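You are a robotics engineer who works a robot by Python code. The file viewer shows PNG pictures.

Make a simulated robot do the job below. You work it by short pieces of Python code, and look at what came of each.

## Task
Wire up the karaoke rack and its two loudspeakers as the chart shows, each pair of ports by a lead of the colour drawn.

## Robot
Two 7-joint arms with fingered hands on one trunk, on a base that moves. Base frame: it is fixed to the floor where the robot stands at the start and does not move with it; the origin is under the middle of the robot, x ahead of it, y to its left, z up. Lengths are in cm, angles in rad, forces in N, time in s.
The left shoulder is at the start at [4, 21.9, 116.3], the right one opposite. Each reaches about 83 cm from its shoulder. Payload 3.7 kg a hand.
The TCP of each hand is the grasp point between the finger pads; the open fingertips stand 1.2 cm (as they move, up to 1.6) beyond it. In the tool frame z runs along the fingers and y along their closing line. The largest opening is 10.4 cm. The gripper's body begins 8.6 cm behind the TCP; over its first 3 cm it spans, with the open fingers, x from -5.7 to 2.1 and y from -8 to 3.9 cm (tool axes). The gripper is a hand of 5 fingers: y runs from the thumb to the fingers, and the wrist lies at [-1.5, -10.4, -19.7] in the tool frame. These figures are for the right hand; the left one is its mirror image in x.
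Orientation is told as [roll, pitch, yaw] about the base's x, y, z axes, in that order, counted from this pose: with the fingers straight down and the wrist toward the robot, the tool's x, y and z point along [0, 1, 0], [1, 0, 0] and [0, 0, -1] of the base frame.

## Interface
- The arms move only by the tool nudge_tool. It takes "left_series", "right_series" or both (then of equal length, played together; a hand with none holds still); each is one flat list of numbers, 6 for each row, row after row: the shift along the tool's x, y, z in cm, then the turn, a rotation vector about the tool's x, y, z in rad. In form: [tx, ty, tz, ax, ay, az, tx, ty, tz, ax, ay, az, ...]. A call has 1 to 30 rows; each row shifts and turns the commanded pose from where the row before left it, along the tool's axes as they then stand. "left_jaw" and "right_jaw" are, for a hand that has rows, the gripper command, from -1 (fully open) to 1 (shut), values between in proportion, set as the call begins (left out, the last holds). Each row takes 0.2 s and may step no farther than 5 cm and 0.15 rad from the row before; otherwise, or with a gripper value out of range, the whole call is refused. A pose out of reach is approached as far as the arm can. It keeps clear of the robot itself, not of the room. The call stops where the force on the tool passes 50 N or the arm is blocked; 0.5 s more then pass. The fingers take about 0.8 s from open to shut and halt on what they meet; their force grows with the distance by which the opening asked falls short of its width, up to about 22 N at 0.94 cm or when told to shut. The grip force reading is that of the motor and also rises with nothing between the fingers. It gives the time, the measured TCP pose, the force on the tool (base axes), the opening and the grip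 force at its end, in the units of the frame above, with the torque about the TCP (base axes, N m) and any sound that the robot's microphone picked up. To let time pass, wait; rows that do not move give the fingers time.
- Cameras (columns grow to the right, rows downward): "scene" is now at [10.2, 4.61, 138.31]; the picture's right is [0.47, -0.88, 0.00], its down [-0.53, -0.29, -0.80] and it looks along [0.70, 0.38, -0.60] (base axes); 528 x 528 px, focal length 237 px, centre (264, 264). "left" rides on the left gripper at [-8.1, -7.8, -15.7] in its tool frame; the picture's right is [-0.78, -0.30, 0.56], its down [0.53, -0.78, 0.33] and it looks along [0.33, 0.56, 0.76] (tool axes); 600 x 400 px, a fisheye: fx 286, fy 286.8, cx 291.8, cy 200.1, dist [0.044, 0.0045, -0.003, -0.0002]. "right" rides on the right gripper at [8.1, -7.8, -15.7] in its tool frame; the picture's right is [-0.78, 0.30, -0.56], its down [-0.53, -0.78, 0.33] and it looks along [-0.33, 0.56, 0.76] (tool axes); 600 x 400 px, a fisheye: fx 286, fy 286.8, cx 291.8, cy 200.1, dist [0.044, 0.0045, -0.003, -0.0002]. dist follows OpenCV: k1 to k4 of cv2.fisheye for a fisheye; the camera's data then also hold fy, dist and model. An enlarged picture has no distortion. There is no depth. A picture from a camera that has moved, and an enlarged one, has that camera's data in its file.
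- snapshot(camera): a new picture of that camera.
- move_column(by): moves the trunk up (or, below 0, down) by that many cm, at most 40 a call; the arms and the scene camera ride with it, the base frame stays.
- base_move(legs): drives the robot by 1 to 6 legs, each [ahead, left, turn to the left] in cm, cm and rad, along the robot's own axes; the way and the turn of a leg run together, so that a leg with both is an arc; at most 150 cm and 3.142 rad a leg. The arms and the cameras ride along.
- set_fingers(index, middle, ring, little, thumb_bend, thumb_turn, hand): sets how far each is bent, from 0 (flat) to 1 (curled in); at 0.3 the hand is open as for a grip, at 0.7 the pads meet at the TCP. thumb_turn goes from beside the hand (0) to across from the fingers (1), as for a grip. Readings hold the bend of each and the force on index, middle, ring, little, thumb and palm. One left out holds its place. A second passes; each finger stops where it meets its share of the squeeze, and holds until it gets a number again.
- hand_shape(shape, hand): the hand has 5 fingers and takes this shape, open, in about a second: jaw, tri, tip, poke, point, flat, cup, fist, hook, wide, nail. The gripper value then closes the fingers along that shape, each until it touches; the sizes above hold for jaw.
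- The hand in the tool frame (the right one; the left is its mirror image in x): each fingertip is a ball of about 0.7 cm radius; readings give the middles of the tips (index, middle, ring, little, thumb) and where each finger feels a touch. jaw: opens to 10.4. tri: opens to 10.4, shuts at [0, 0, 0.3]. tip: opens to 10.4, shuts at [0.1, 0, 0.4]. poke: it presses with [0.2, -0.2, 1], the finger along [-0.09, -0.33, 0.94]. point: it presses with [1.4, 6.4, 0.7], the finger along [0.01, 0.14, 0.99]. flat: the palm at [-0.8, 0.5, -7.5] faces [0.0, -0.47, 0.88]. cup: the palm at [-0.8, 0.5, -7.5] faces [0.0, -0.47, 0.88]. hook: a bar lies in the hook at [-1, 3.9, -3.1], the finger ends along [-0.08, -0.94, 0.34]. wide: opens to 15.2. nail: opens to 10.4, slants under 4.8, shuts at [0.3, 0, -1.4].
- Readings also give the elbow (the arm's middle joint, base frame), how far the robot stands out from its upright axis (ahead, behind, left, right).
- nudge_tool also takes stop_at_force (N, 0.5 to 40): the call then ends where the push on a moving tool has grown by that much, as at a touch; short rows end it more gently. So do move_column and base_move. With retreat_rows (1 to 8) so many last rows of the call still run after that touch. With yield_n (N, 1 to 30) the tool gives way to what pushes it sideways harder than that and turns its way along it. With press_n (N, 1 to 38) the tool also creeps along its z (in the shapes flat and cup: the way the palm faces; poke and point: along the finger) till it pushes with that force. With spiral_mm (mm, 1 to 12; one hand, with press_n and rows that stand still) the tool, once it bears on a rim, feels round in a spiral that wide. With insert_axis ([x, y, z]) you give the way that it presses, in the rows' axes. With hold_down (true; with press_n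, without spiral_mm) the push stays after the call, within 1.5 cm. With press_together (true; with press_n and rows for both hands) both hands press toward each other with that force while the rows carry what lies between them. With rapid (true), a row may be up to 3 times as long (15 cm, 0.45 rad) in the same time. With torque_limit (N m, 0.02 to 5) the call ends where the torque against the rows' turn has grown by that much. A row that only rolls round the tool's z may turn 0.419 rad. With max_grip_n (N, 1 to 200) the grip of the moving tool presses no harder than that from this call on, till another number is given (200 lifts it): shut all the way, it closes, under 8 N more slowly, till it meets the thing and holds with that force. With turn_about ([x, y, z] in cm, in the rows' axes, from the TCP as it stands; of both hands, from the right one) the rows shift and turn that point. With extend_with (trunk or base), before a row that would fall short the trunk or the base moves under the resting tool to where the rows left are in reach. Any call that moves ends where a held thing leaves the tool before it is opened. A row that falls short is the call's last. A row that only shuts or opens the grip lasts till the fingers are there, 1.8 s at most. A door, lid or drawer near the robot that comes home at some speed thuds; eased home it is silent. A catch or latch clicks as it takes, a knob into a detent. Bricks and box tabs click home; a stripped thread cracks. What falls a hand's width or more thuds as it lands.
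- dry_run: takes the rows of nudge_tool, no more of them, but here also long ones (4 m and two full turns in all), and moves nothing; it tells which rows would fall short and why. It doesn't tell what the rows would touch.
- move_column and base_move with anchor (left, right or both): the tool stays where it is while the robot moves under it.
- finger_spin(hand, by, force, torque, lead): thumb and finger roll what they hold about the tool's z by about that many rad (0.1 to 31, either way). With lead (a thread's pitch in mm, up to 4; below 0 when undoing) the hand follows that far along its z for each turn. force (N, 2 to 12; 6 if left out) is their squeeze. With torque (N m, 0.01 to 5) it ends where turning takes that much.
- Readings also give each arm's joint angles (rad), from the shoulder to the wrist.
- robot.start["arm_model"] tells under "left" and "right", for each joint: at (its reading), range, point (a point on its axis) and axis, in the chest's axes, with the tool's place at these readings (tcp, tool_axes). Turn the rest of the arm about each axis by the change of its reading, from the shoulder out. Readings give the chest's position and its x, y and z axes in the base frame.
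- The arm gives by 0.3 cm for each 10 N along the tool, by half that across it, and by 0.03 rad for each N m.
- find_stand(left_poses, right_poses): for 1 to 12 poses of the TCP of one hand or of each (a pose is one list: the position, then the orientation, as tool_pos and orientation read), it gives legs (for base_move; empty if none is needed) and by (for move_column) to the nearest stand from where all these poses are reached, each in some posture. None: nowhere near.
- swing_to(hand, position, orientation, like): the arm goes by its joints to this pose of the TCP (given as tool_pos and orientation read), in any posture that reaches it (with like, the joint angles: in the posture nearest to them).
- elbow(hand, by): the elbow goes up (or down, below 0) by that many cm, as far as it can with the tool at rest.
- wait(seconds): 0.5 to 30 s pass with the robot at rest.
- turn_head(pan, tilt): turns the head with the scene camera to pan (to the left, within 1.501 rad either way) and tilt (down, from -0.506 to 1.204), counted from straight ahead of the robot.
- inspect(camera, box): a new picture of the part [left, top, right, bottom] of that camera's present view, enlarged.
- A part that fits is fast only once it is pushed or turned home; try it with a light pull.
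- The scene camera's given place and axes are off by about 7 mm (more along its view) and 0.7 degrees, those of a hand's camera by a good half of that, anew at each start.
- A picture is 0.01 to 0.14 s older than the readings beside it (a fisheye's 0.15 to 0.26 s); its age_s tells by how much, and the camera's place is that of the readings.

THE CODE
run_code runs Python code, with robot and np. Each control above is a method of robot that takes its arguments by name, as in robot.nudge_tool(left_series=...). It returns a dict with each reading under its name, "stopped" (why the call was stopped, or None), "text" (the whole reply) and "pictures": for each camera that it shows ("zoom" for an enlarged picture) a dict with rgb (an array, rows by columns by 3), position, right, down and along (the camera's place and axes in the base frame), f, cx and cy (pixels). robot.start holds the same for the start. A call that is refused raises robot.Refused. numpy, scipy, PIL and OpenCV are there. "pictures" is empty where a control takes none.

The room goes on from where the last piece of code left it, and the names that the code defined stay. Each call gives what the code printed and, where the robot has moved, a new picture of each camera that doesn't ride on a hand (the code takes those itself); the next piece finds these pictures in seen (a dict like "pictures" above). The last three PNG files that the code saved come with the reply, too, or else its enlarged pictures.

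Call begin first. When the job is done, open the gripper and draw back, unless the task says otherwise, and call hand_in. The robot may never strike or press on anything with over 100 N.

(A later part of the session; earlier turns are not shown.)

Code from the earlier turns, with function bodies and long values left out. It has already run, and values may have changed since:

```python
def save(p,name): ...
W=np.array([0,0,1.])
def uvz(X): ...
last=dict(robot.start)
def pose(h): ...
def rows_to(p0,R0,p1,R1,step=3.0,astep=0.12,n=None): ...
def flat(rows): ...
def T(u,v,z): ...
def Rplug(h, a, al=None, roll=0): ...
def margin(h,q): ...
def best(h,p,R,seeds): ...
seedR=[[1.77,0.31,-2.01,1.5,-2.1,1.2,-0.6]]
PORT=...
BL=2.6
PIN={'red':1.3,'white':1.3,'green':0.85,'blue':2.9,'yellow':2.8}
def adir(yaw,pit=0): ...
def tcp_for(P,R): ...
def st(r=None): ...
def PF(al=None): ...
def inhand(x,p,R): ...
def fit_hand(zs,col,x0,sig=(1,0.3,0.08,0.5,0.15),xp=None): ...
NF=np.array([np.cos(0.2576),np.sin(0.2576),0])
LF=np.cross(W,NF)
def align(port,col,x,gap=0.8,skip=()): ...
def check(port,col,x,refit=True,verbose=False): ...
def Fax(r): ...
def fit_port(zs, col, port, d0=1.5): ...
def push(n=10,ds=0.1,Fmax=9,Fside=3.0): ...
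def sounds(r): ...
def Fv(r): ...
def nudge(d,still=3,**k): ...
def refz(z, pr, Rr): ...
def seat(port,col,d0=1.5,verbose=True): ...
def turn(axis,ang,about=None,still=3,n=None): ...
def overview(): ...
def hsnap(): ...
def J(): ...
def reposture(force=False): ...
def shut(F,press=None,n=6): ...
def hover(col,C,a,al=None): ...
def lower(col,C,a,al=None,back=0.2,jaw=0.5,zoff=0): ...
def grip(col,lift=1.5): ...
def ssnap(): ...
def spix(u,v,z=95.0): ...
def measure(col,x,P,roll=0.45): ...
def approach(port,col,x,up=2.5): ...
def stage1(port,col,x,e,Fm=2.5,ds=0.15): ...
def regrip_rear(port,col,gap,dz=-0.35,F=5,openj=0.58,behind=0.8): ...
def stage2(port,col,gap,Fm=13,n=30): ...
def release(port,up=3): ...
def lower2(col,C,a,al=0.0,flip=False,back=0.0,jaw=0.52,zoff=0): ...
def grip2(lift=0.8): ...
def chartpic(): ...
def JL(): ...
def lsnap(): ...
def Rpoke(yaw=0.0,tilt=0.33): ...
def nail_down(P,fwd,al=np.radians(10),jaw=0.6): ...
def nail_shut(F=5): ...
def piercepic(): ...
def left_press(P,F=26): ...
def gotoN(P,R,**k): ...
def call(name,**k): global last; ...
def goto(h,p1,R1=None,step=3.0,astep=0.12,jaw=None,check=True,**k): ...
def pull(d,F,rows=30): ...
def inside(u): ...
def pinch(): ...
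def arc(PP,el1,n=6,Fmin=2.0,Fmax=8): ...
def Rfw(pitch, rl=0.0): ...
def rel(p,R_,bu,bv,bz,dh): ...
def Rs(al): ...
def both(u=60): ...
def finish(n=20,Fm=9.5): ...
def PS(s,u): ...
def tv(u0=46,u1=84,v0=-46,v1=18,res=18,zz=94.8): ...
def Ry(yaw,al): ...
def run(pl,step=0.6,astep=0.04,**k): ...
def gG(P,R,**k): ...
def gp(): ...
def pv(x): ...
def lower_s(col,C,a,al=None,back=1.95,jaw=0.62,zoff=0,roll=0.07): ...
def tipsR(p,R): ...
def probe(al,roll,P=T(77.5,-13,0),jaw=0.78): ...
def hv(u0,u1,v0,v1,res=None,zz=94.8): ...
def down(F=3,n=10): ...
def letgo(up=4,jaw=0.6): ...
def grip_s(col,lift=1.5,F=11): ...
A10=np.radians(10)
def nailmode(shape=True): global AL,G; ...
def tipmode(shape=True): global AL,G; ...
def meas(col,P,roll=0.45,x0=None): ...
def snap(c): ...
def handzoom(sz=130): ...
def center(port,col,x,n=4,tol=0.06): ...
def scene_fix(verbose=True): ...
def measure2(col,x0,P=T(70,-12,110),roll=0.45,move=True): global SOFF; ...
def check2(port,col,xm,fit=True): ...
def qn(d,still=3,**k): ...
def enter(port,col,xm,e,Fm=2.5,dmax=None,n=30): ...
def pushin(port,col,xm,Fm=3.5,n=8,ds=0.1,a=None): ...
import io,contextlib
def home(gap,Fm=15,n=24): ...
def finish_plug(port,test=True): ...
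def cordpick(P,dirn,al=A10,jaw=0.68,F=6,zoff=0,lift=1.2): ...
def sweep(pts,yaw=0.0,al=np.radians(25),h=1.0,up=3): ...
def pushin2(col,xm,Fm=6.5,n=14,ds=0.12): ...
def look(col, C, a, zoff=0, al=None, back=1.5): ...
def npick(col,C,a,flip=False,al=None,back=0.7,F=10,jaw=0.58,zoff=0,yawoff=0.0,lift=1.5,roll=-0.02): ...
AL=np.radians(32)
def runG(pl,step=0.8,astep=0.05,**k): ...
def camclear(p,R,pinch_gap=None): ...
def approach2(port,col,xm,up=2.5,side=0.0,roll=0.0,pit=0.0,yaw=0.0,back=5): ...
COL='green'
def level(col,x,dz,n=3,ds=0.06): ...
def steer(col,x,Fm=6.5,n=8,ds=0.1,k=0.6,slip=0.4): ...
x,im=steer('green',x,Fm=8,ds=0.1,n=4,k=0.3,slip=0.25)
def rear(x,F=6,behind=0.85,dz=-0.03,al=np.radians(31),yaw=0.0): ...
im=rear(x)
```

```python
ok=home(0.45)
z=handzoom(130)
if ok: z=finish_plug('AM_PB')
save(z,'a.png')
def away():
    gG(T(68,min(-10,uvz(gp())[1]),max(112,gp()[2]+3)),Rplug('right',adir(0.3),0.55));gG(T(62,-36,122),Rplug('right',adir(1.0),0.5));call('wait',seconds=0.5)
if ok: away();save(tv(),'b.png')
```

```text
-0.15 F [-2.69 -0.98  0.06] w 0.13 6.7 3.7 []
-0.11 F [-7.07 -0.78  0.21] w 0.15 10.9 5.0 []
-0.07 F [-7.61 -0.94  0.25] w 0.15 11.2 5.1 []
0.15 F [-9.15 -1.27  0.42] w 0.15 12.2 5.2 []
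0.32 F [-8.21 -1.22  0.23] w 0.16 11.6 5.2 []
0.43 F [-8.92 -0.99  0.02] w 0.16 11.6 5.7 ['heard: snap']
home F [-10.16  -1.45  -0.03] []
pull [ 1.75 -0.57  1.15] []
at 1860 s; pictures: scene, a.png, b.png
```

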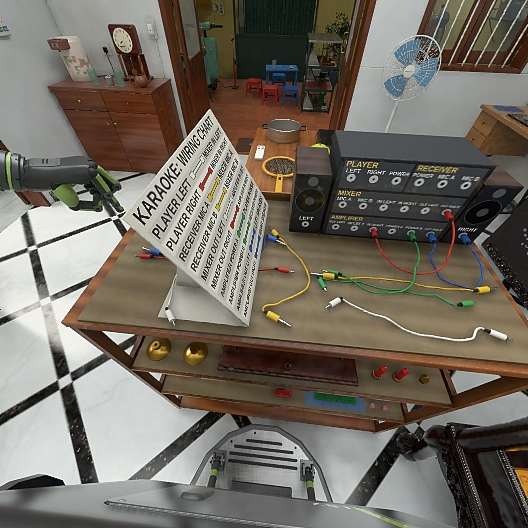

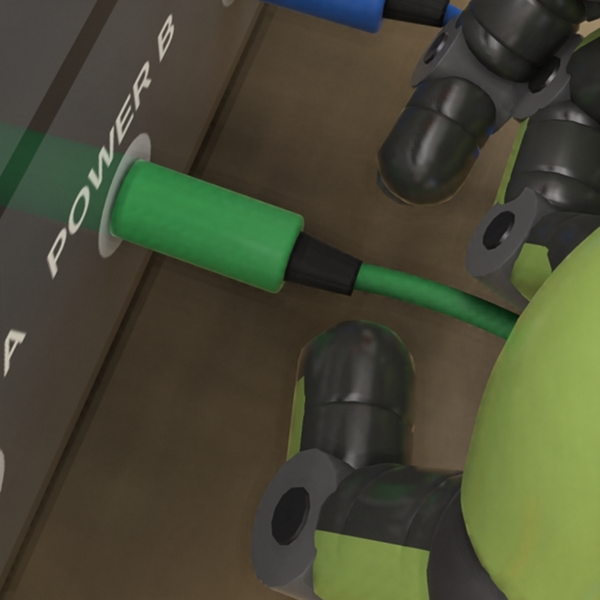

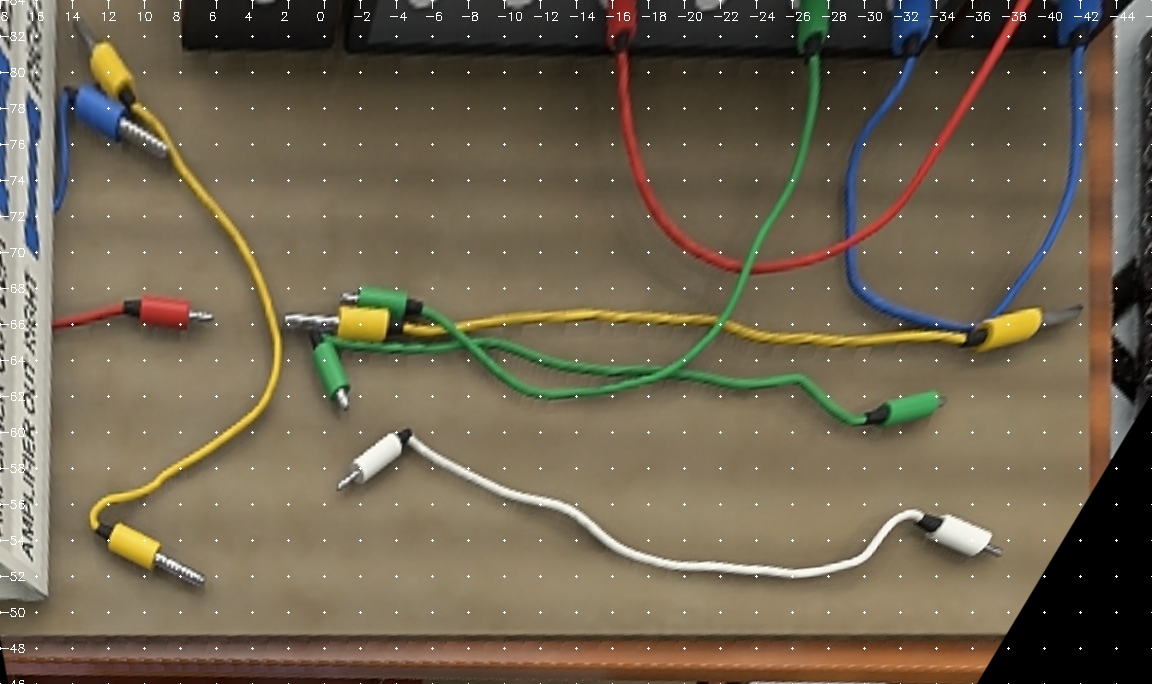

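```python
def feas(P,al,yaws):
    o=[];q=np.array(seedR[0])
    for y in yaws:
        R=Ry(y,al);qq=best('right',tcp_for(P,R),R,[q,seedR[0]]);o.append(-1 if qq is None else margin('right',qq))
        if qq is not None:q=qq
    return np.array(o)
ys=np.arange(-2.1,3.1,0.3);print(ys)
for P in [T(58.5,-3,95.2),T(54.3,-35,95.2),T(61,-32,95.2),T(66,-5,95.2),T(56,-20,95.2)]:
    for al in (AL,A10): print(uvz(P)[:2],round(al,2),feas(P,al,ys))
```

```text
[-2.1 -1.8 -1.5 -1.2 -0.9 -0.6 -0.3  0.   0.3  0.6  0.9  1.2  1.5  1.8  2.1  2.4  2.7  3. ]
[58.5 -3. ] 0.56 [ 0.22  0.2   0.22  0.26  0.28  0.29  0.31  0.32  0.27  0.15  0.1   0.06  0.2   0.34  0.29 -1.   -1.   -1.  ]
[58.5 -3. ] 0.17 [ 0.46  0.41  0.35  0.33  0.33  0.36  0.35  0.37  0.38  0.34  0.24  0.19  0.19  0.24  0.33  0.18 -1.   -1.  ]
[ 54.3 -35. ] 0.56 [ 0.13  0.16  0.18  0.18  0.16  0.19  0.22  0.14  0.07  0.24  0.37  0.37 -1.   -1.   -1.   -1.   -1.   -1.  ]
[ 54.3 -35. ] 0.17 [ 0.2   0.19  0.19  0.2   0.22  0.23  0.27  0.32  0.26  0.25  0.29  0.37  0.4  -1.   -1.   -1.   -1.   -1.  ]
[ 61. -32.] 0.56 [ 0.07  0.15  0.18  0.19  0.23  0.25  0.31  0.29  0.15  0.17  0.42  0.61 -1.   -1.   -1.   -1.   -1.   -1.  ]
[ 61. -32.] 0.17 [ 0.19  0.19  0.21  0.25  0.24  0.29  0.32  0.38  0.44  0.41  0.42  0.49  0.5  -1.   -1.   -1.   -1.   -1.  ]
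[66. -5.] 0.56 [-1.   -1.   -1.    0.15  0.21  0.27  0.32  0.34  0.37  0.35  0.19  0.2   0.48  0.63  0.04 -1.   -1.   -1.  ]
[66. -5.] 0.17 [ 0.3   0.22  0.2   0.21  0.26  0.3   0.34  0.36  0.41  0.45  0.48  0.44  0.46  0.52  0.51 -1.   -1.   -1.  ]
[ 56. -20.] 0.56 [ 0.19  0.24  0.25  0.23  0.23  0.21  0.2   0.11  0.02 -1.    0.01  0.18  0.33 -1.   -1.   -1.   -1.   -1.  ]
[ 56. -20.] 0.17 [ 0.33  0.32  0.29  0.29  0.29  0.29  0.28  0.28  0.18  0.11  0.09  0.11  0.19  0.29 -1.   -1.   -1.   -1.  ]
at 1860 s; pictures: none, as the robot has not moved
```

```python
gG(T(62,-15,110),Ry(0.6,0.3))
sweep([(61.6,-5.2),(59.5,-5.0),(57.9,-5.0)],yaw=0.3,al=np.radians(12))
gG(T(60,-10,103),Ry(1.6,AL),jaw=0.55);call('wait',seconds=0.5);save(hv(49,70,-16,10),'a.png');J()
```

```text
q [2.04, 1.312, -2.204, 2.239, -1.925, 0.579, -1.888] elbow [ 30.53 -42.56 124.07]
at 1877 s; pictures: scene, a.png
```

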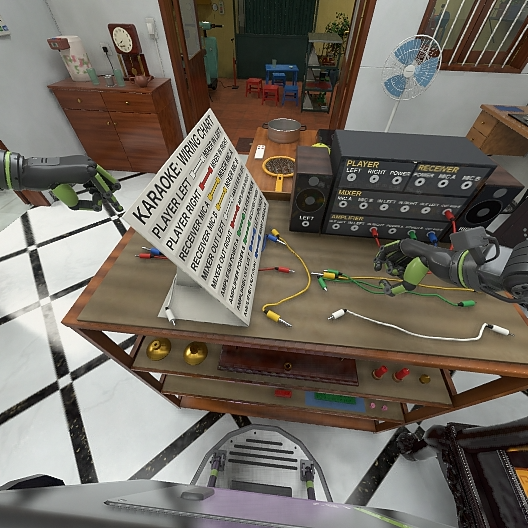

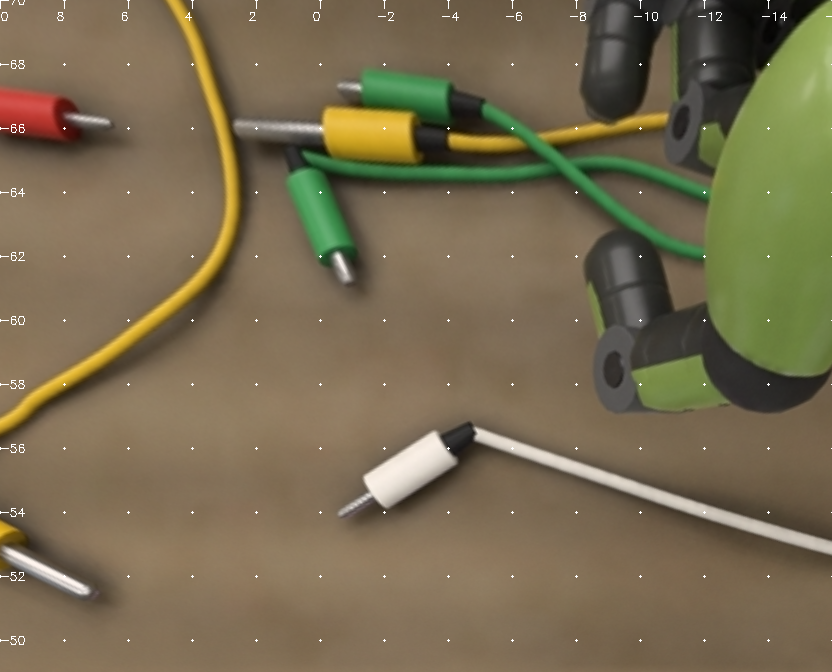

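```python
AL=np.radians(33);COL='white'
im=npick('white',T(55.3,-2.9,95),adir(2.13),back=0.8,yawoff=-0.1);J()
if last['right_finger forces'][0]>3:
    runG([(T(58,-7,102),Ry(1.8,AL)),(T(65,-12,107),Ry(1.3,AL))])
    x,im2=measure2('white',np.array([0.7,0,-0.2,0.0,0]),P=T(70,-15,109));xm=x.copy();im=np.vstack([im,im2])
save(im,'a.png')
```

```text
white C [55.15 -3.13 95.  ] yaw 2.135 medres 0.014
white C [55.25 -3.09 95.  ] yaw 2.13 medres 0.017
down [95.13 95.27] [0.1, 0.0, 0.1, 0.0, 3.8, 0.1]
tcp [55.88 -3.17 93.8 ] F [-0.72 -0.93  4.92] w 0.68 ff 6.6 7.4 tips [0.44, 0.89, -1.38] [0.28, -1.3, -1.57] []
tcp [55.91 -3.2  93.82] F [-0.   -0.16  4.35] w 0.52 ff 10.7 10.1 tips [0.43, 0.75, -1.42] [0.28, -1.3, -1.51] []
[[0.37, 0.48, -1.33], None, None, None, [0.29, -0.76, -1.21]]
tcp [55.96 -3.09 95.15] F [-0.16  0.03 -0.76] w 0.54 ff 4.3 4.4 tips [0.42, 0.87, -1.38] [0.28, -1.3, -1.51] []
[[0.27, 0.36, -1.23], None, None, None, [0.32, -0.67, -1.19]]
q [1.724, 1.161, -2.129, 2.154, -1.585, 0.34, -2.538] elbow [ 35.51 -40.71 121.98]
[ 58.1   -6.9  101.94] [ 0.34 -0.3  -0.2 ] 4.3 []
[ 64.9  -12.2  106.97] [ 0.23 -0.68 -0.1 ] 4.2 []
tcp [ 70.04 -14.38 107.68] F [-0.02 -0.36 -0.18] w 0.56 ff 4.3 4.3 tips [0.42, 0.87, -1.38] [0.41, -1.34, -1.49] []
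rings ['PL_L', 'PL_R', 'PL_P', 'RC_P', 'RC_A', 'RC_B', 'MX_A', 'MX_B', 'MX_IL', 'MX_IR', 'MX_OL', 'AM_OL', 'AM_IL', 'AM_PA', 'SP_L'] shift [ 0.15 -0.1   0.05] rot [-0.0004, -0.0003, 0.0092] res 0.008
scene rings 12 shift [ 0.02 -0.11 -0.07] rot [-0.0029, -0.0001, 0.0046] res 0.005
in hand [0.975, 0.093, -0.222, 0.075, 0.033, 0.0, -0.0]
in hand [0.983, 0.055, -0.299, 0.059, -0.0, -0.0, -0.0, -0.016, 0.052]
in hand [0.977, 0.08, -0.248, 0.059, 0.001, -0.0, -0.0, 0.002, 0.005]
at 1900 s; pictures: scene, a.png
```

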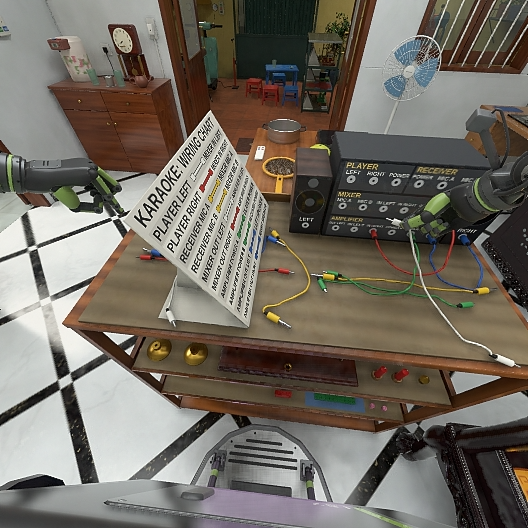

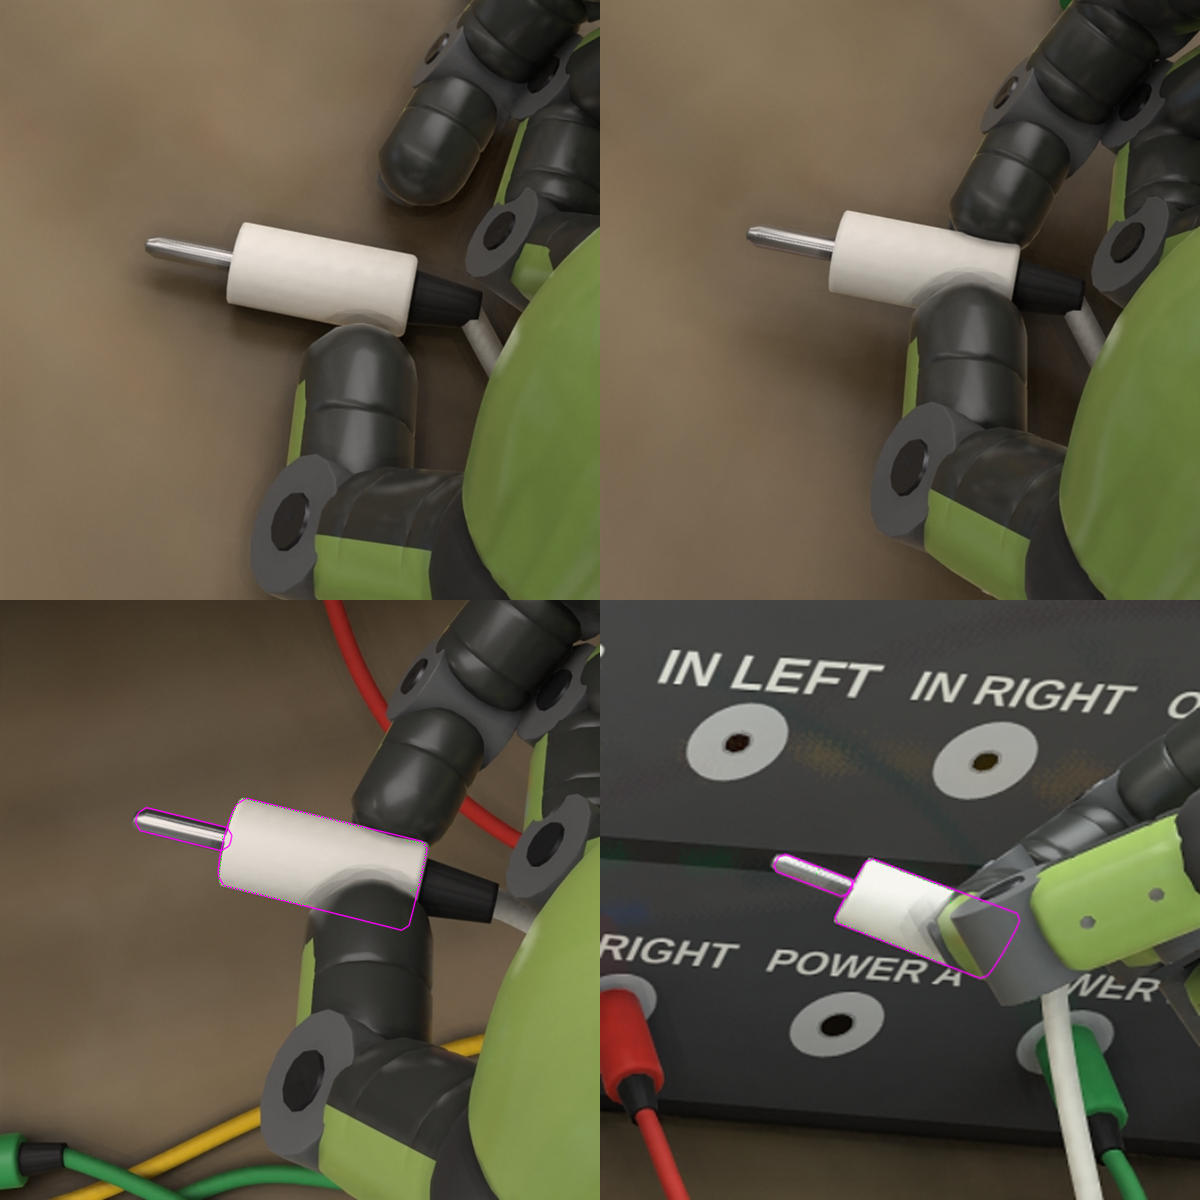

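```python
runG([(T(72,-6,104),Ry(0.7,AL)),(T(73,-2,102),Ry(0.3,AL))])
x,e=approach2('AM_IL','white',xm,side=1.5)
xf,im=fit_hand([handzoom(115)],COL,x,sig=(0.5,0.3,0.05,0.4,0.15))
save(im,'a.png')
```

```text
[ 71.94  -5.87 104.  ] [0.2  0.77 0.3 ] 4.1 []
[ 73.    -2.15 102.08] [-0.64 -0.45 -0.1 ] 4.0 []
camera to face with pin 60% in: 3.69
tip-port [-0.71  0.13 -0.  ] dir [0.01 0.01] dx [-0.08  0.07  0.02]
tip-port [-0.7   0.03 -0.02] dir [0.01 0.  ] dx [-0.08  0.07  0.01]
q [1.672, 0.377, -1.997, 1.52, -2.143, 1.681, -0.099] elbow [ 51.57 -22.15 123.26]
tcp [ 77.08 -10.08  96.84] F [ 0.03  0.34 -0.28] w 0.53 ff 3.9 4.0 tips [0.42, 0.87, -1.38] [0.31, -1.27, -1.49] []
in hand [0.899, 0.141, -0.276, 0.074, 0.009, 0.0, -0.0]
at 1912 s; pictures: scene, a.png
```

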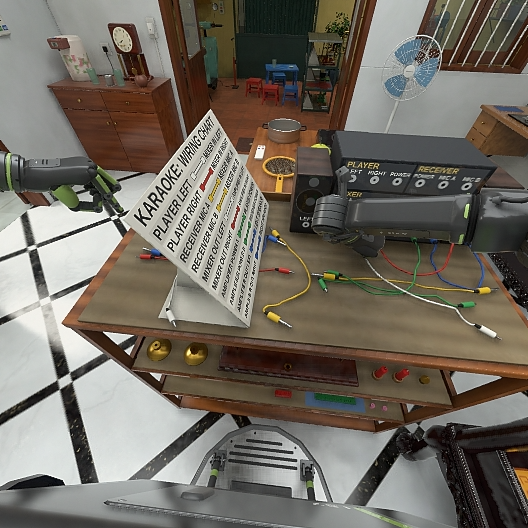

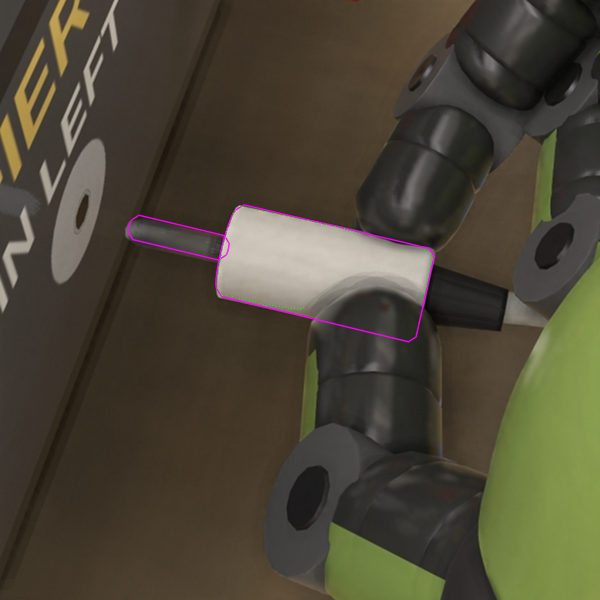

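```python
xm=np.array([0.9,0.12,-0.31,0.074,0.005])
x,e,a=check2('AM_IL',COL,xm)
x,e=enter('AM_IL',COL,xm,e,Fm=2.2)
xf,im=fit_hand([handzoom(115)],COL,x,sig=(0.5,0.3,0.03,0.4,0.1))
save(im,'a.png')
```

```text
tip-port [-0.69  0.03 -0.08] dir [0.02 0.01] dx [0.01 0.   0.01]
F [-0.    0.06 -0.69] w 0.53 4.0 [] tip-port [-0.49  0.16 -0.06] dir [0.01 0.01] dx [0. 0. 0.]
F [ 0.08 -0.14 -0.14] w 0.54 4.0 [] tip-port [-0.29 -0.02 -0.  ] dir [0.01 0.01] dx [ 0. -0. -0.]
F [ 0.08 -0.08 -0.22] w 0.54 4.1 [] tip-port [-0.06 -0.18 -0.05] dir [-0.04  0.01] dx [ 0.04 -0.05 -0.05]
F [-0.03  0.21 -0.06] w 0.54 4.1 [] tip-port [-0.05 -0.05  0.05] dir [-0.04  0.01] dx [ 0.04 -0.05 -0.05]
F [0.22 0.35 0.13] w 0.54 4.0 [] tip-port [ 0.08 -0.01 -0.05] dir [-0.03  0.01] dx [ 0.04 -0.05 -0.04]
F [-0.32 -0.01 -0.32] w 0.54 4.2 [] tip-port [ 0.17 -0.01 -0.05] dir [-0.02  0.01] dx [ 0.03 -0.07 -0.03]
F [-1.42 -0.13 -0.35] w 0.56 4.4 [] tip-port [ 0.22 -0.08 -0.05] dir [-0.05  0.01] dx [ 0.01 -0.08 -0.06]
F [-2.22 -0.35 -0.01] w 0.5 8.1 [] tip-port [ 0.29 -0.04 -0.02] dir [-0.04  0.01] dx [-0.03 -0.06 -0.05]
in hand [0.873, 0.077, -0.3, 0.024, 0.031, 0.0, -0.0]
at 1920 s; pictures: scene, a.png
```

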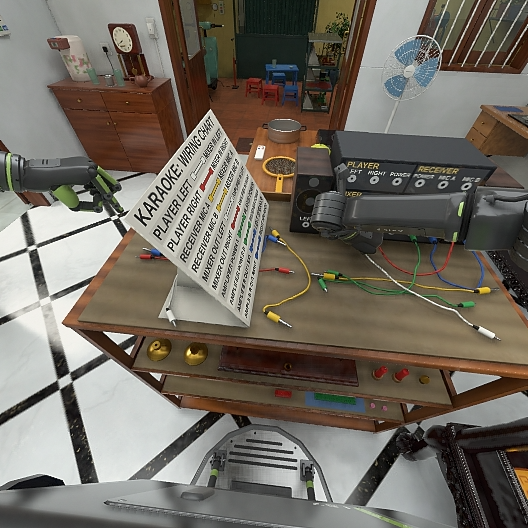

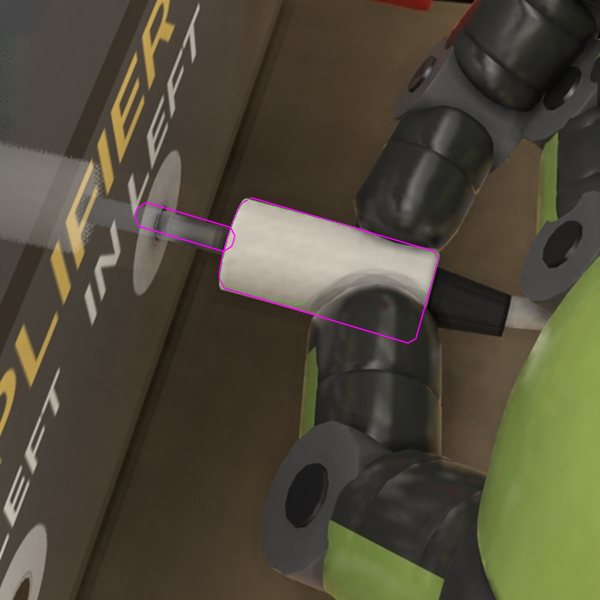

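```python
def complete(port,col,x,Fm=6.3,gap=0.55,n=12,ds=0.12):
    x,im=steer(col,x,Fm=Fm,n=n,ds=ds,k=0.3,slip=0.3)
    if last['stopped'] or Fv(last)[0]>-3.5: print('not deep enough?');return False,im
    im2=rear(x);ok=home(gap);z=handzoom(130)
    if ok: z=finish_plug(port)
    return ok,np.hstack([im,im2[:,600:],z['rgb']])
ok,im=complete('AM_IL',COL,xf);save(im,'a.png')
if ok: away();save(tv(),'b.png')
```

```text
F [-3.21 -0.23  0.07] w 0.5 9.1 [] [ 0.82  0.1  -0.31  0.04  0.02] dir [-0.03  0.02] cam 3.8
F [-2.71  0.42 -0.18] w 0.53 9.4 [] [ 0.83  0.08 -0.32  0.05  0.02] dir [-0.02  0.02] cam 3.6
F [-2.73  0.16 -0.48] w 0.53 9.5 [] [ 0.84  0.07 -0.33  0.05  0.01] dir [-0.02  0.02] cam 3.5
F [-3.75  0.22 -0.23] w 0.53 9.8 [] [ 0.83  0.06 -0.33  0.06  0.01] dir [-0.01  0.01] cam 3.5
F [-5.07 -0.12 -0.5 ] w 0.53 10.1 [] [ 0.8   0.08 -0.34  0.07  0.01] dir [-0.    0.01] cam 3.4
F [-6.51  0.04  0.17] w 0.53 10.2 [] [ 0.63  0.06 -0.36  0.09 -0.01] dir [ 0.01 -0.01] cam 3.1
tcp [ 77.31 -10.07  96.49] F [-0.66 -0.18  0.15] w 0.07 ff 7.5 4.5 tips [0.47, 0.47, -1.25] [0.3, -1.16, -1.45] []
[[0.69, 0.0, -0.98], None, None, None, [0.3, -0.54, -1.44]]
0.06 F [-5.52 -0.88 -0.12] w 0.07 10.0 4.6 []
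0.07 F [-6.32 -0.9  -0.27] w 0.07 10.8 4.6 []
0.27 F [-8.46 -1.15 -0.02] w 0.08 13.7 4.9 []
0.17 F [-10.75  -1.51   0.  ] w 0.09 15.6 5.5 []
0.54 F [-8.73 -0.72  0.09] w 0.09 13.9 5.3 ['heard: snap']
home F [-8.63 -0.97  0.17] []
pull [5.52 0.72 0.65] []
at 1950 s; pictures: scene, a.png, b.png
```

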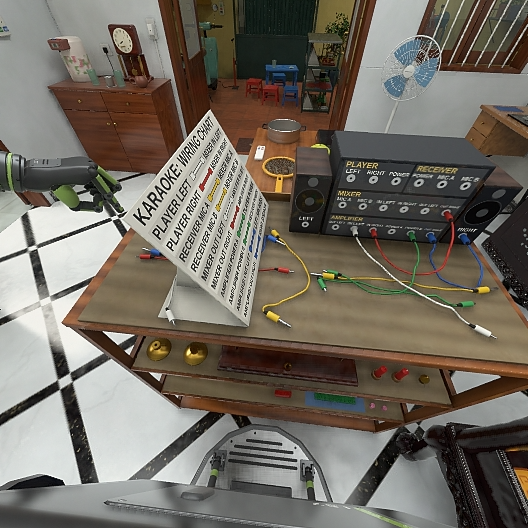

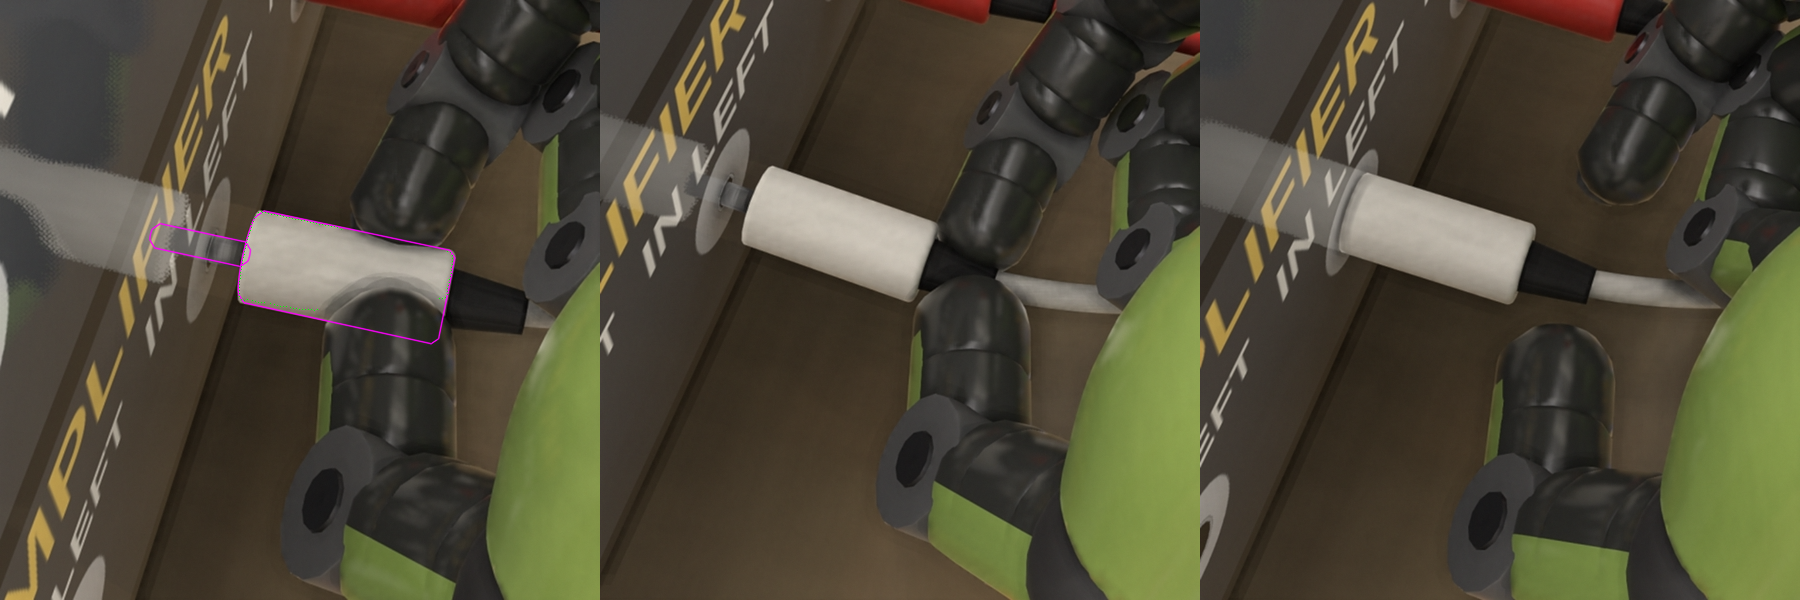

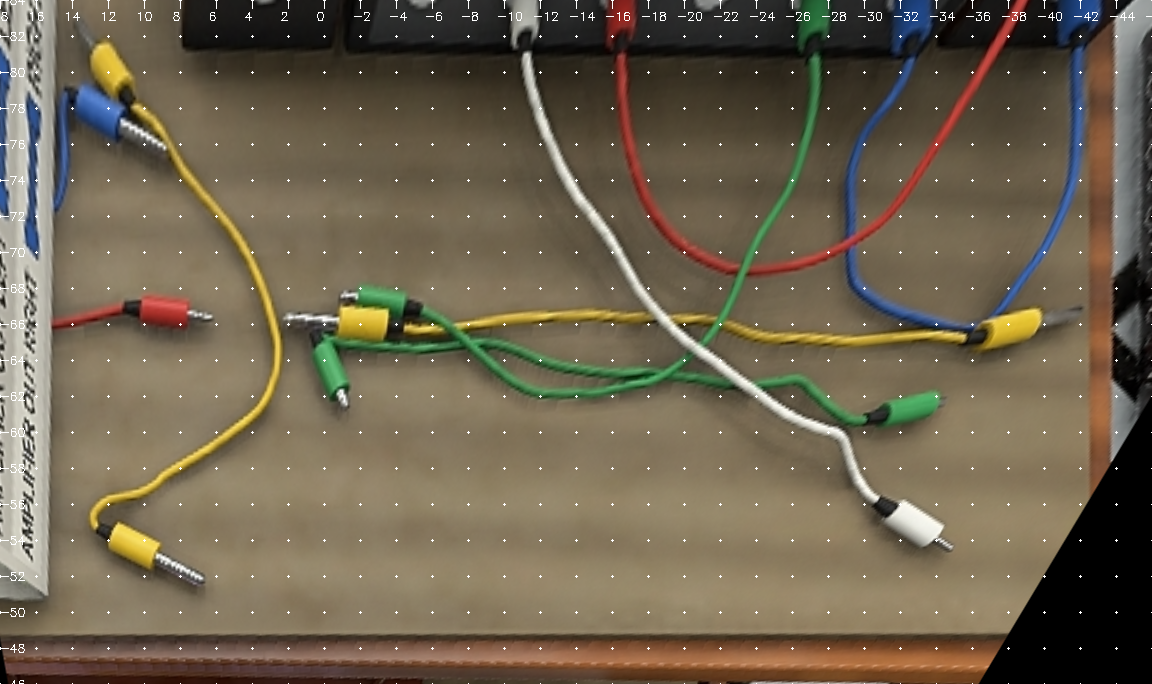

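```python
AL=np.radians(31)
runG([(T(60,-32,110),Ry(0.0,AL)),(T(56,-31,106),Ry(-1.0,AL)),(T(55.5,-31,104),Ry(-1.9,AL))],step=1.5,astep=0.1);J()
im=npick('white',T(54.7,-32.7,95),adir(-2.1),back=0.75,yawoff=0.1);J();save(im,'a.png')
```

```text
[ 60.06 -31.87 109.86] [-0.16  0.56  0.1 ] 0.0 []
[ 55.77 -30.89 106.15] [ 0.05 -0.22  0.7 ] 0.0 []
[ 55.49 -31.22 103.91] [-0.26  0.17 -0.6 ] 0.0 []
q [1.965, 0.824, -2.278, 1.433, -1.084, 2.016, 0.981] elbow [ 42.62 -34.59 128.34]
white C [ 54.41 -32.46  95.  ] yaw -2.041 medres 0.029
white C [ 54.64 -32.57  95.  ] yaw -2.157 medres 0.017
down [95.32 95.41] [0.0, 0.0, 0.1, 0.0, 2.9, 0.0]
tcp [ 54.63 -31.94  93.68] F [ 0.95 -0.81  3.92] w 0.67 ff 5.2 8.0 tips [0.45, 0.86, -1.4] [0.43, -1.33, -1.47] []
tcp [ 54.63 -31.98  93.71] F [ 1.3  -0.28  4.26] w 0.59 ff 9.3 9.8 tips [0.38, 0.82, -1.45] [0.31, -1.35, -1.53] []
[[0.42, 0.35, -1.19], None, None, None, [0.21, -0.81, -1.48]]
tcp [ 54.47 -32.03  95.07] F [-0.24  0.17  0.  ] w 0.51 ff 4.1 4.5 tips [0.36, 0.78, -1.3] [0.14, -1.28, -1.44] []
[[0.27, 0.45, -1.22], None, None, None, [0.16, -0.81, -1.32]]
q [1.801, 0.806, -2.313, 1.307, -1.042, 1.883, 0.997] elbow [ 44.33 -34.19 124.58]
at 1972 s; pictures: scene, a.png
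```

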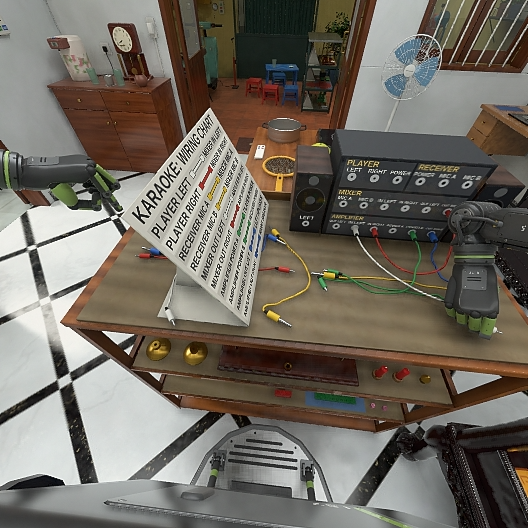

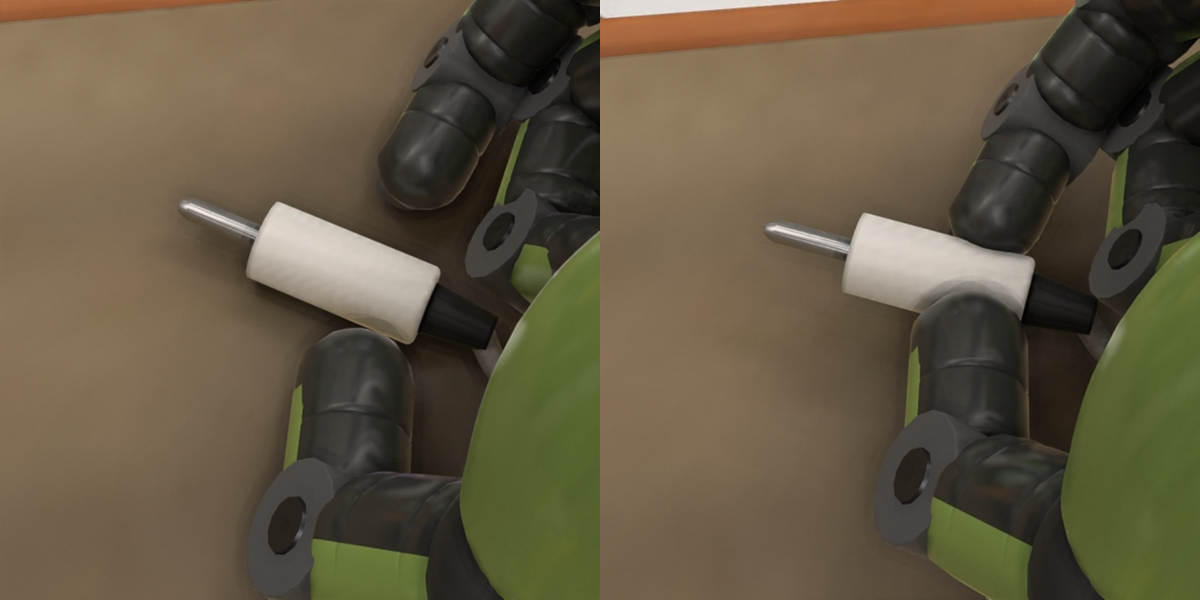

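```python
runG([(T(57,-31,101),Ry(-1.6,AL)),(T(61,-30,104),Ry(-0.8,AL)),(T(66,-27,107),Ry(0.1,AL))],astep=0.06)
x,im2=measure2('white',np.array([0.7,0,-0.2,0.0,0]),P=T(70,-20,109));xm=x.copy()
save(im2,'b.png')
x,e=approach2('MX_OL',COL,xm,up=1.5)
xf,im=fit_hand([handzoom(115)],COL,x,sig=(0.5,0.3,0.05,0.4,0.15))
save(im,'a.png')
```

```text
[ 56.97 -30.91 100.87] [-0.65  0.69 -0.2 ] 4.2 []
[ 60.94 -30.08 104.  ] [-0.72  0.81  0.  ] 4.2 []
[ 66.01 -27.08 106.97] [-0.17  0.15 -0.2 ] 4.2 []
tcp [ 70.11 -19.5  107.7 ] F [-0.13 -0.11 -0.15] w 0.51 ff 4.0 4.0 tips [0.36, 0.78, -1.3] [0.33, -1.32, -1.53] []
rings ['PL_L', 'PL_R', 'PL_P', 'RC_P', 'RC_A', 'RC_B', 'MX_A', 'MX_B', 'MX_IL', 'MX_IR', 'MX_OL', 'AM_OL', 'AM_PA', 'SP_L'] shift [ 0.11 -0.07 -0.02] rot [-0.0006, -0.0001, 0.0085] res 0.009
scene rings 13 shift [-0.01 -0.13 -0.07] rot [-0.003, 0.0001, 0.0052] res 0.005
in hand [0.749, 0.001, -0.482, 0.02, -0.063, 0.0, -0.0]
in hand [0.736, -0.007, -0.496, 0.036, -0.03, -0.0, -0.0, -0.043, 0.126]
in hand [0.739, 0.058, -0.369, 0.032, -0.031, -0.0, -0.0, 0.005, 0.007]
camera to face with pin 60% in: 3.6
tip-port [-0.64  0.24  0.05] dir [ 0.01 -0.  ] dx [-0.01  0.04  0.01]
tip-port [-0.62 -0.07 -0.05] dir [ 0. -0.] dx [-0.01  0.03  0.  ]
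tip-port [-0.61  0.01  0.06] dir [ 0. -0.] dx [-0.01  0.02  0.  ]
q [1.955, 0.745, -2.173, 1.663, -2.121, 1.477, -0.363] elbow [ 44.38 -32.43 129.61]
tcp [ 77.31 -25.07 104.23] F [ 0.21 -0.34 -0.09] w 0.51 ff 4.1 3.9 tips [0.36, 0.78, -1.3] [0.33, -1.32, -1.53] []
in hand [0.733, 0.064, -0.4, 0.026, -0.048, 0.0, -0.0]
at 1995 s; pictures: scene, b.png, a.png
```

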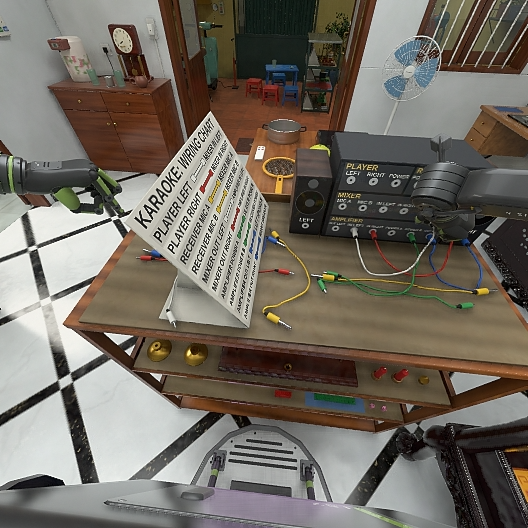

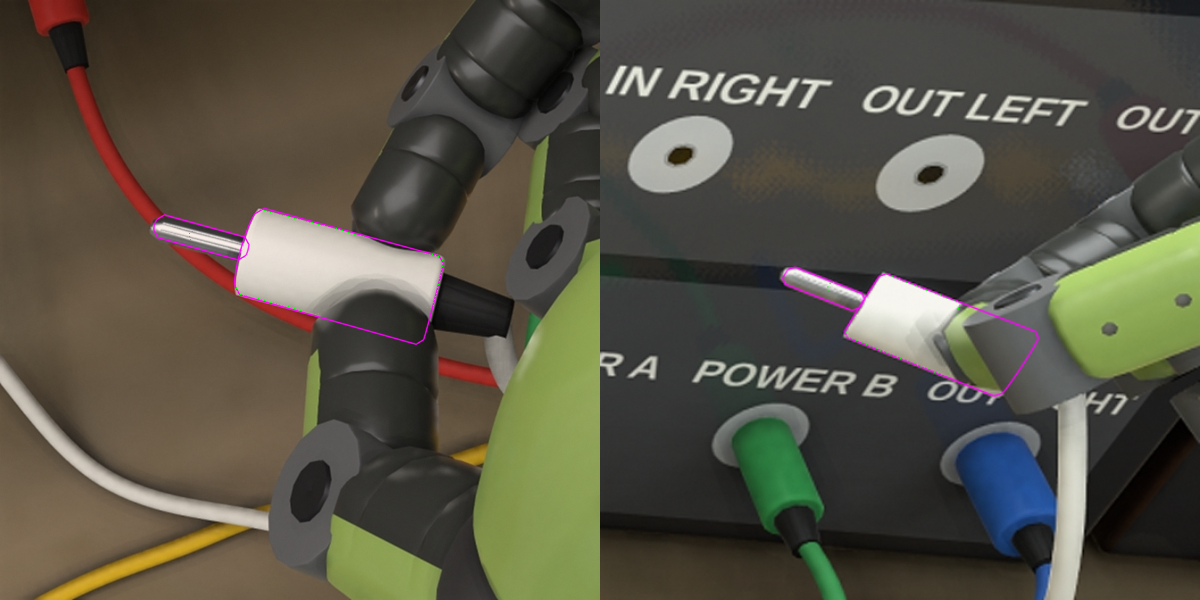

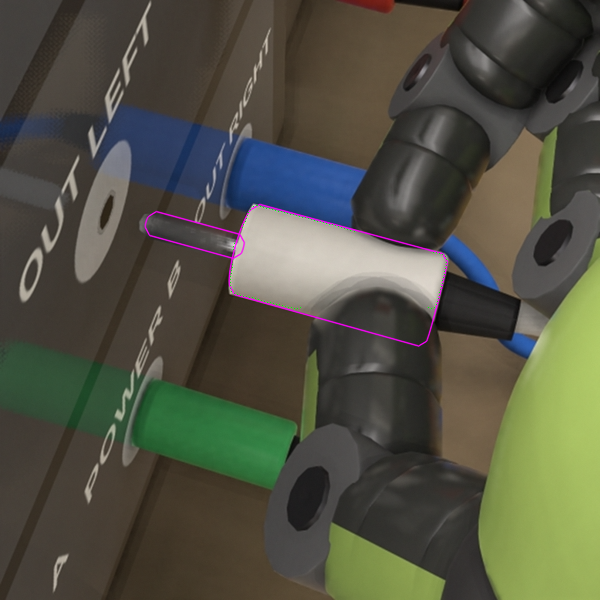

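```python
def insert(port,col,xm,e,gap=0.55,Fm=6.3):
    x,e=enter(port,col,xm,e,Fm=2.2)
    xf,im=fit_hand([handzoom(115)],col,x,sig=(0.5,0.3,0.03,0.4,0.1))
    if last['stopped'] or e[0]<0.24: print('not in');return False,im,xf
    ok,im=complete(port,col,xf,gap=gap,Fm=Fm);return ok,im,xf
ok,im,xf=insert('MX_OL',COL,xm,e);save(im,'a.png')
if ok: away();save(tv(),'b.png')
```

```text
F [ 0.24  0.39 -0.13] w 0.51 4.0 [] tip-port [-0.37  0.03  0.06] dir [ 0.01 -0.  ] dx [-0.01  0.02  0.  ]
F [0.37 0.51 0.01] w 0.51 4.1 [] tip-port [-0.15  0.02 -0.05] dir [ 0.01 -0.  ] dx [-0.01  0.02  0.01]
F [ 0.09 -0.23  0.18] w 0.51 3.9 [] tip-port [-0.03 -0.13 -0.01] dir [ 0.01 -0.  ] dx [-0.02  0.02  0.01]
F [0.19 0.25 0.06] w 0.51 3.9 [] tip-port [ 0.   -0.07  0.03] dir [ 0.01 -0.  ] dx [-0.02  0.03  0.01]
F [-0.46 -0.57 -0.05] w 0.51 4.3 [] tip-port [ 0.11 -0.    0.03] dir [-0.01 -0.  ] dx [-0.02  0.01 -0.01]
F [-0.65 -0.34 -0.45] w 0.51 4.1 [] tip-port [0.11 0.05 0.03] dir [ 0.01 -0.  ] dx [-0.02  0.03  0.01]
F [-1.22 -0.36 -0.25] w 0.51 4.2 [] tip-port [0.19 0.05 0.15] dir [ 0.03 -0.  ] dx [-0.04  0.04  0.03]
in hand [0.703, 0.088, -0.376, 0.059, -0.034, 0.0, -0.0]
not in
at 2001 s; pictures: scene, a.png
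```

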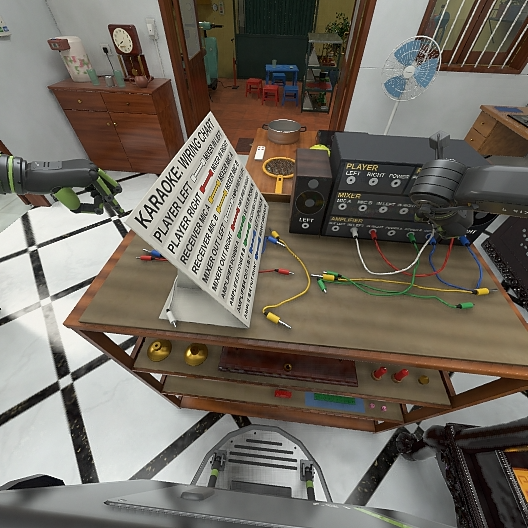

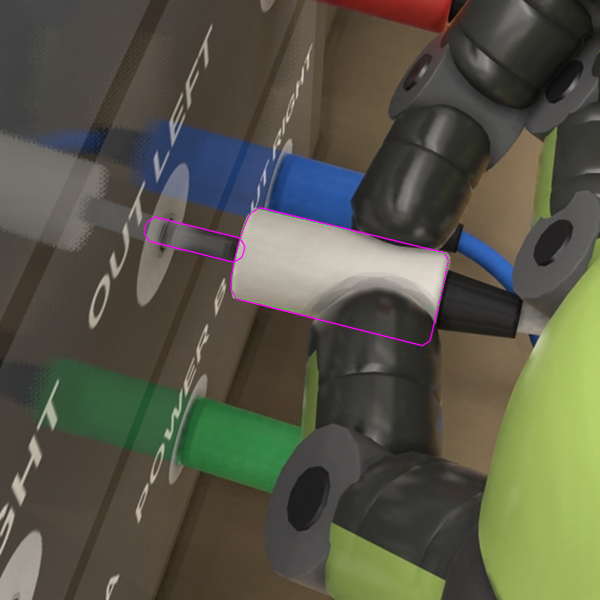

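```python
ok,im=complete('MX_OL',COL,xf);save(im,'a.png')
if ok: away();save(tv(),'b.png')
```

```text
F [-1.73  0.02 -0.08] w 0.48 5.2 [] [ 0.67  0.08 -0.37  0.06 -0.02] dir [0.02 0.01] cam 4.2
F [-3.44  0.11  0.09] w 0.46 8.7 [] [ 0.69  0.09 -0.37  0.05 -0.02] dir [0.01 0.01] cam 4.0
F [-2.57  0.74 -0.3 ] w 0.44 8.8 [] [ 0.68  0.09 -0.38  0.05 -0.03] dir [0.02 0.  ] cam 3.9
F [-2.49 -0.08 -0.7 ] w 0.44 9.2 [] [ 0.7   0.08 -0.37  0.04 -0.02] dir [0.   0.01] cam 3.8
F [-4.97  0.21 -0.37] w 0.44 9.5 [] [ 0.67  0.08 -0.38  0.04 -0.02] dir [0.01 0.  ] cam 3.8
F [-5.07 -0.57 -0.54] w 0.46 10.2 [] [ 0.66  0.07 -0.39  0.05 -0.03] dir [ 0.02 -0.  ] cam 3.6
F [-6.06 -1.14 -0.31] w 0.47 10.3 [] [ 0.59  0.07 -0.39  0.05 -0.03] dir [ 0.02 -0.01] cam 3.5
F [-6.87 -0.41 -0.61] w 0.48 10.0 [] [ 0.54  0.08 -0.39  0.06 -0.04] dir [ 0.02 -0.01] cam 3.4
tcp [ 77.15 -24.84 103.63] F [-0.27 -0.    0.11] w 0.1 ff 5.1 4.3 tips [0.45, 0.42, -1.38] [0.25, -1.11, -1.59] []
[[0.54, 0.0, -1.29], None, None, None, [0.28, -0.63, -1.52]]
0.16 F [-3.31 -0.89 -0.36] w 0.11 5.8 4.7 []
0.2 F [-7.03 -0.65  0.08] w 0.12 8.5 5.0 []
0.19 F [-9.46 -0.7  -0.07] w 0.12 10.3 5.1 []
0.22 F [-10.03  -0.8   -0.01] w 0.13 11.3 5.1 []
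0.58 F [-7.79 -0.64 -0.41] w 0.13 8.9 5.3 []
0.74 F [-8.65 -0.57  0.48] w 0.13 9.7 5.4 ['heard: snap']
home F [-10.38  -0.22  -0.1 ] []
pull [ 4.14 -0.7   0.69] []
at 2033 s; pictures: scene, a.png, b.png
```

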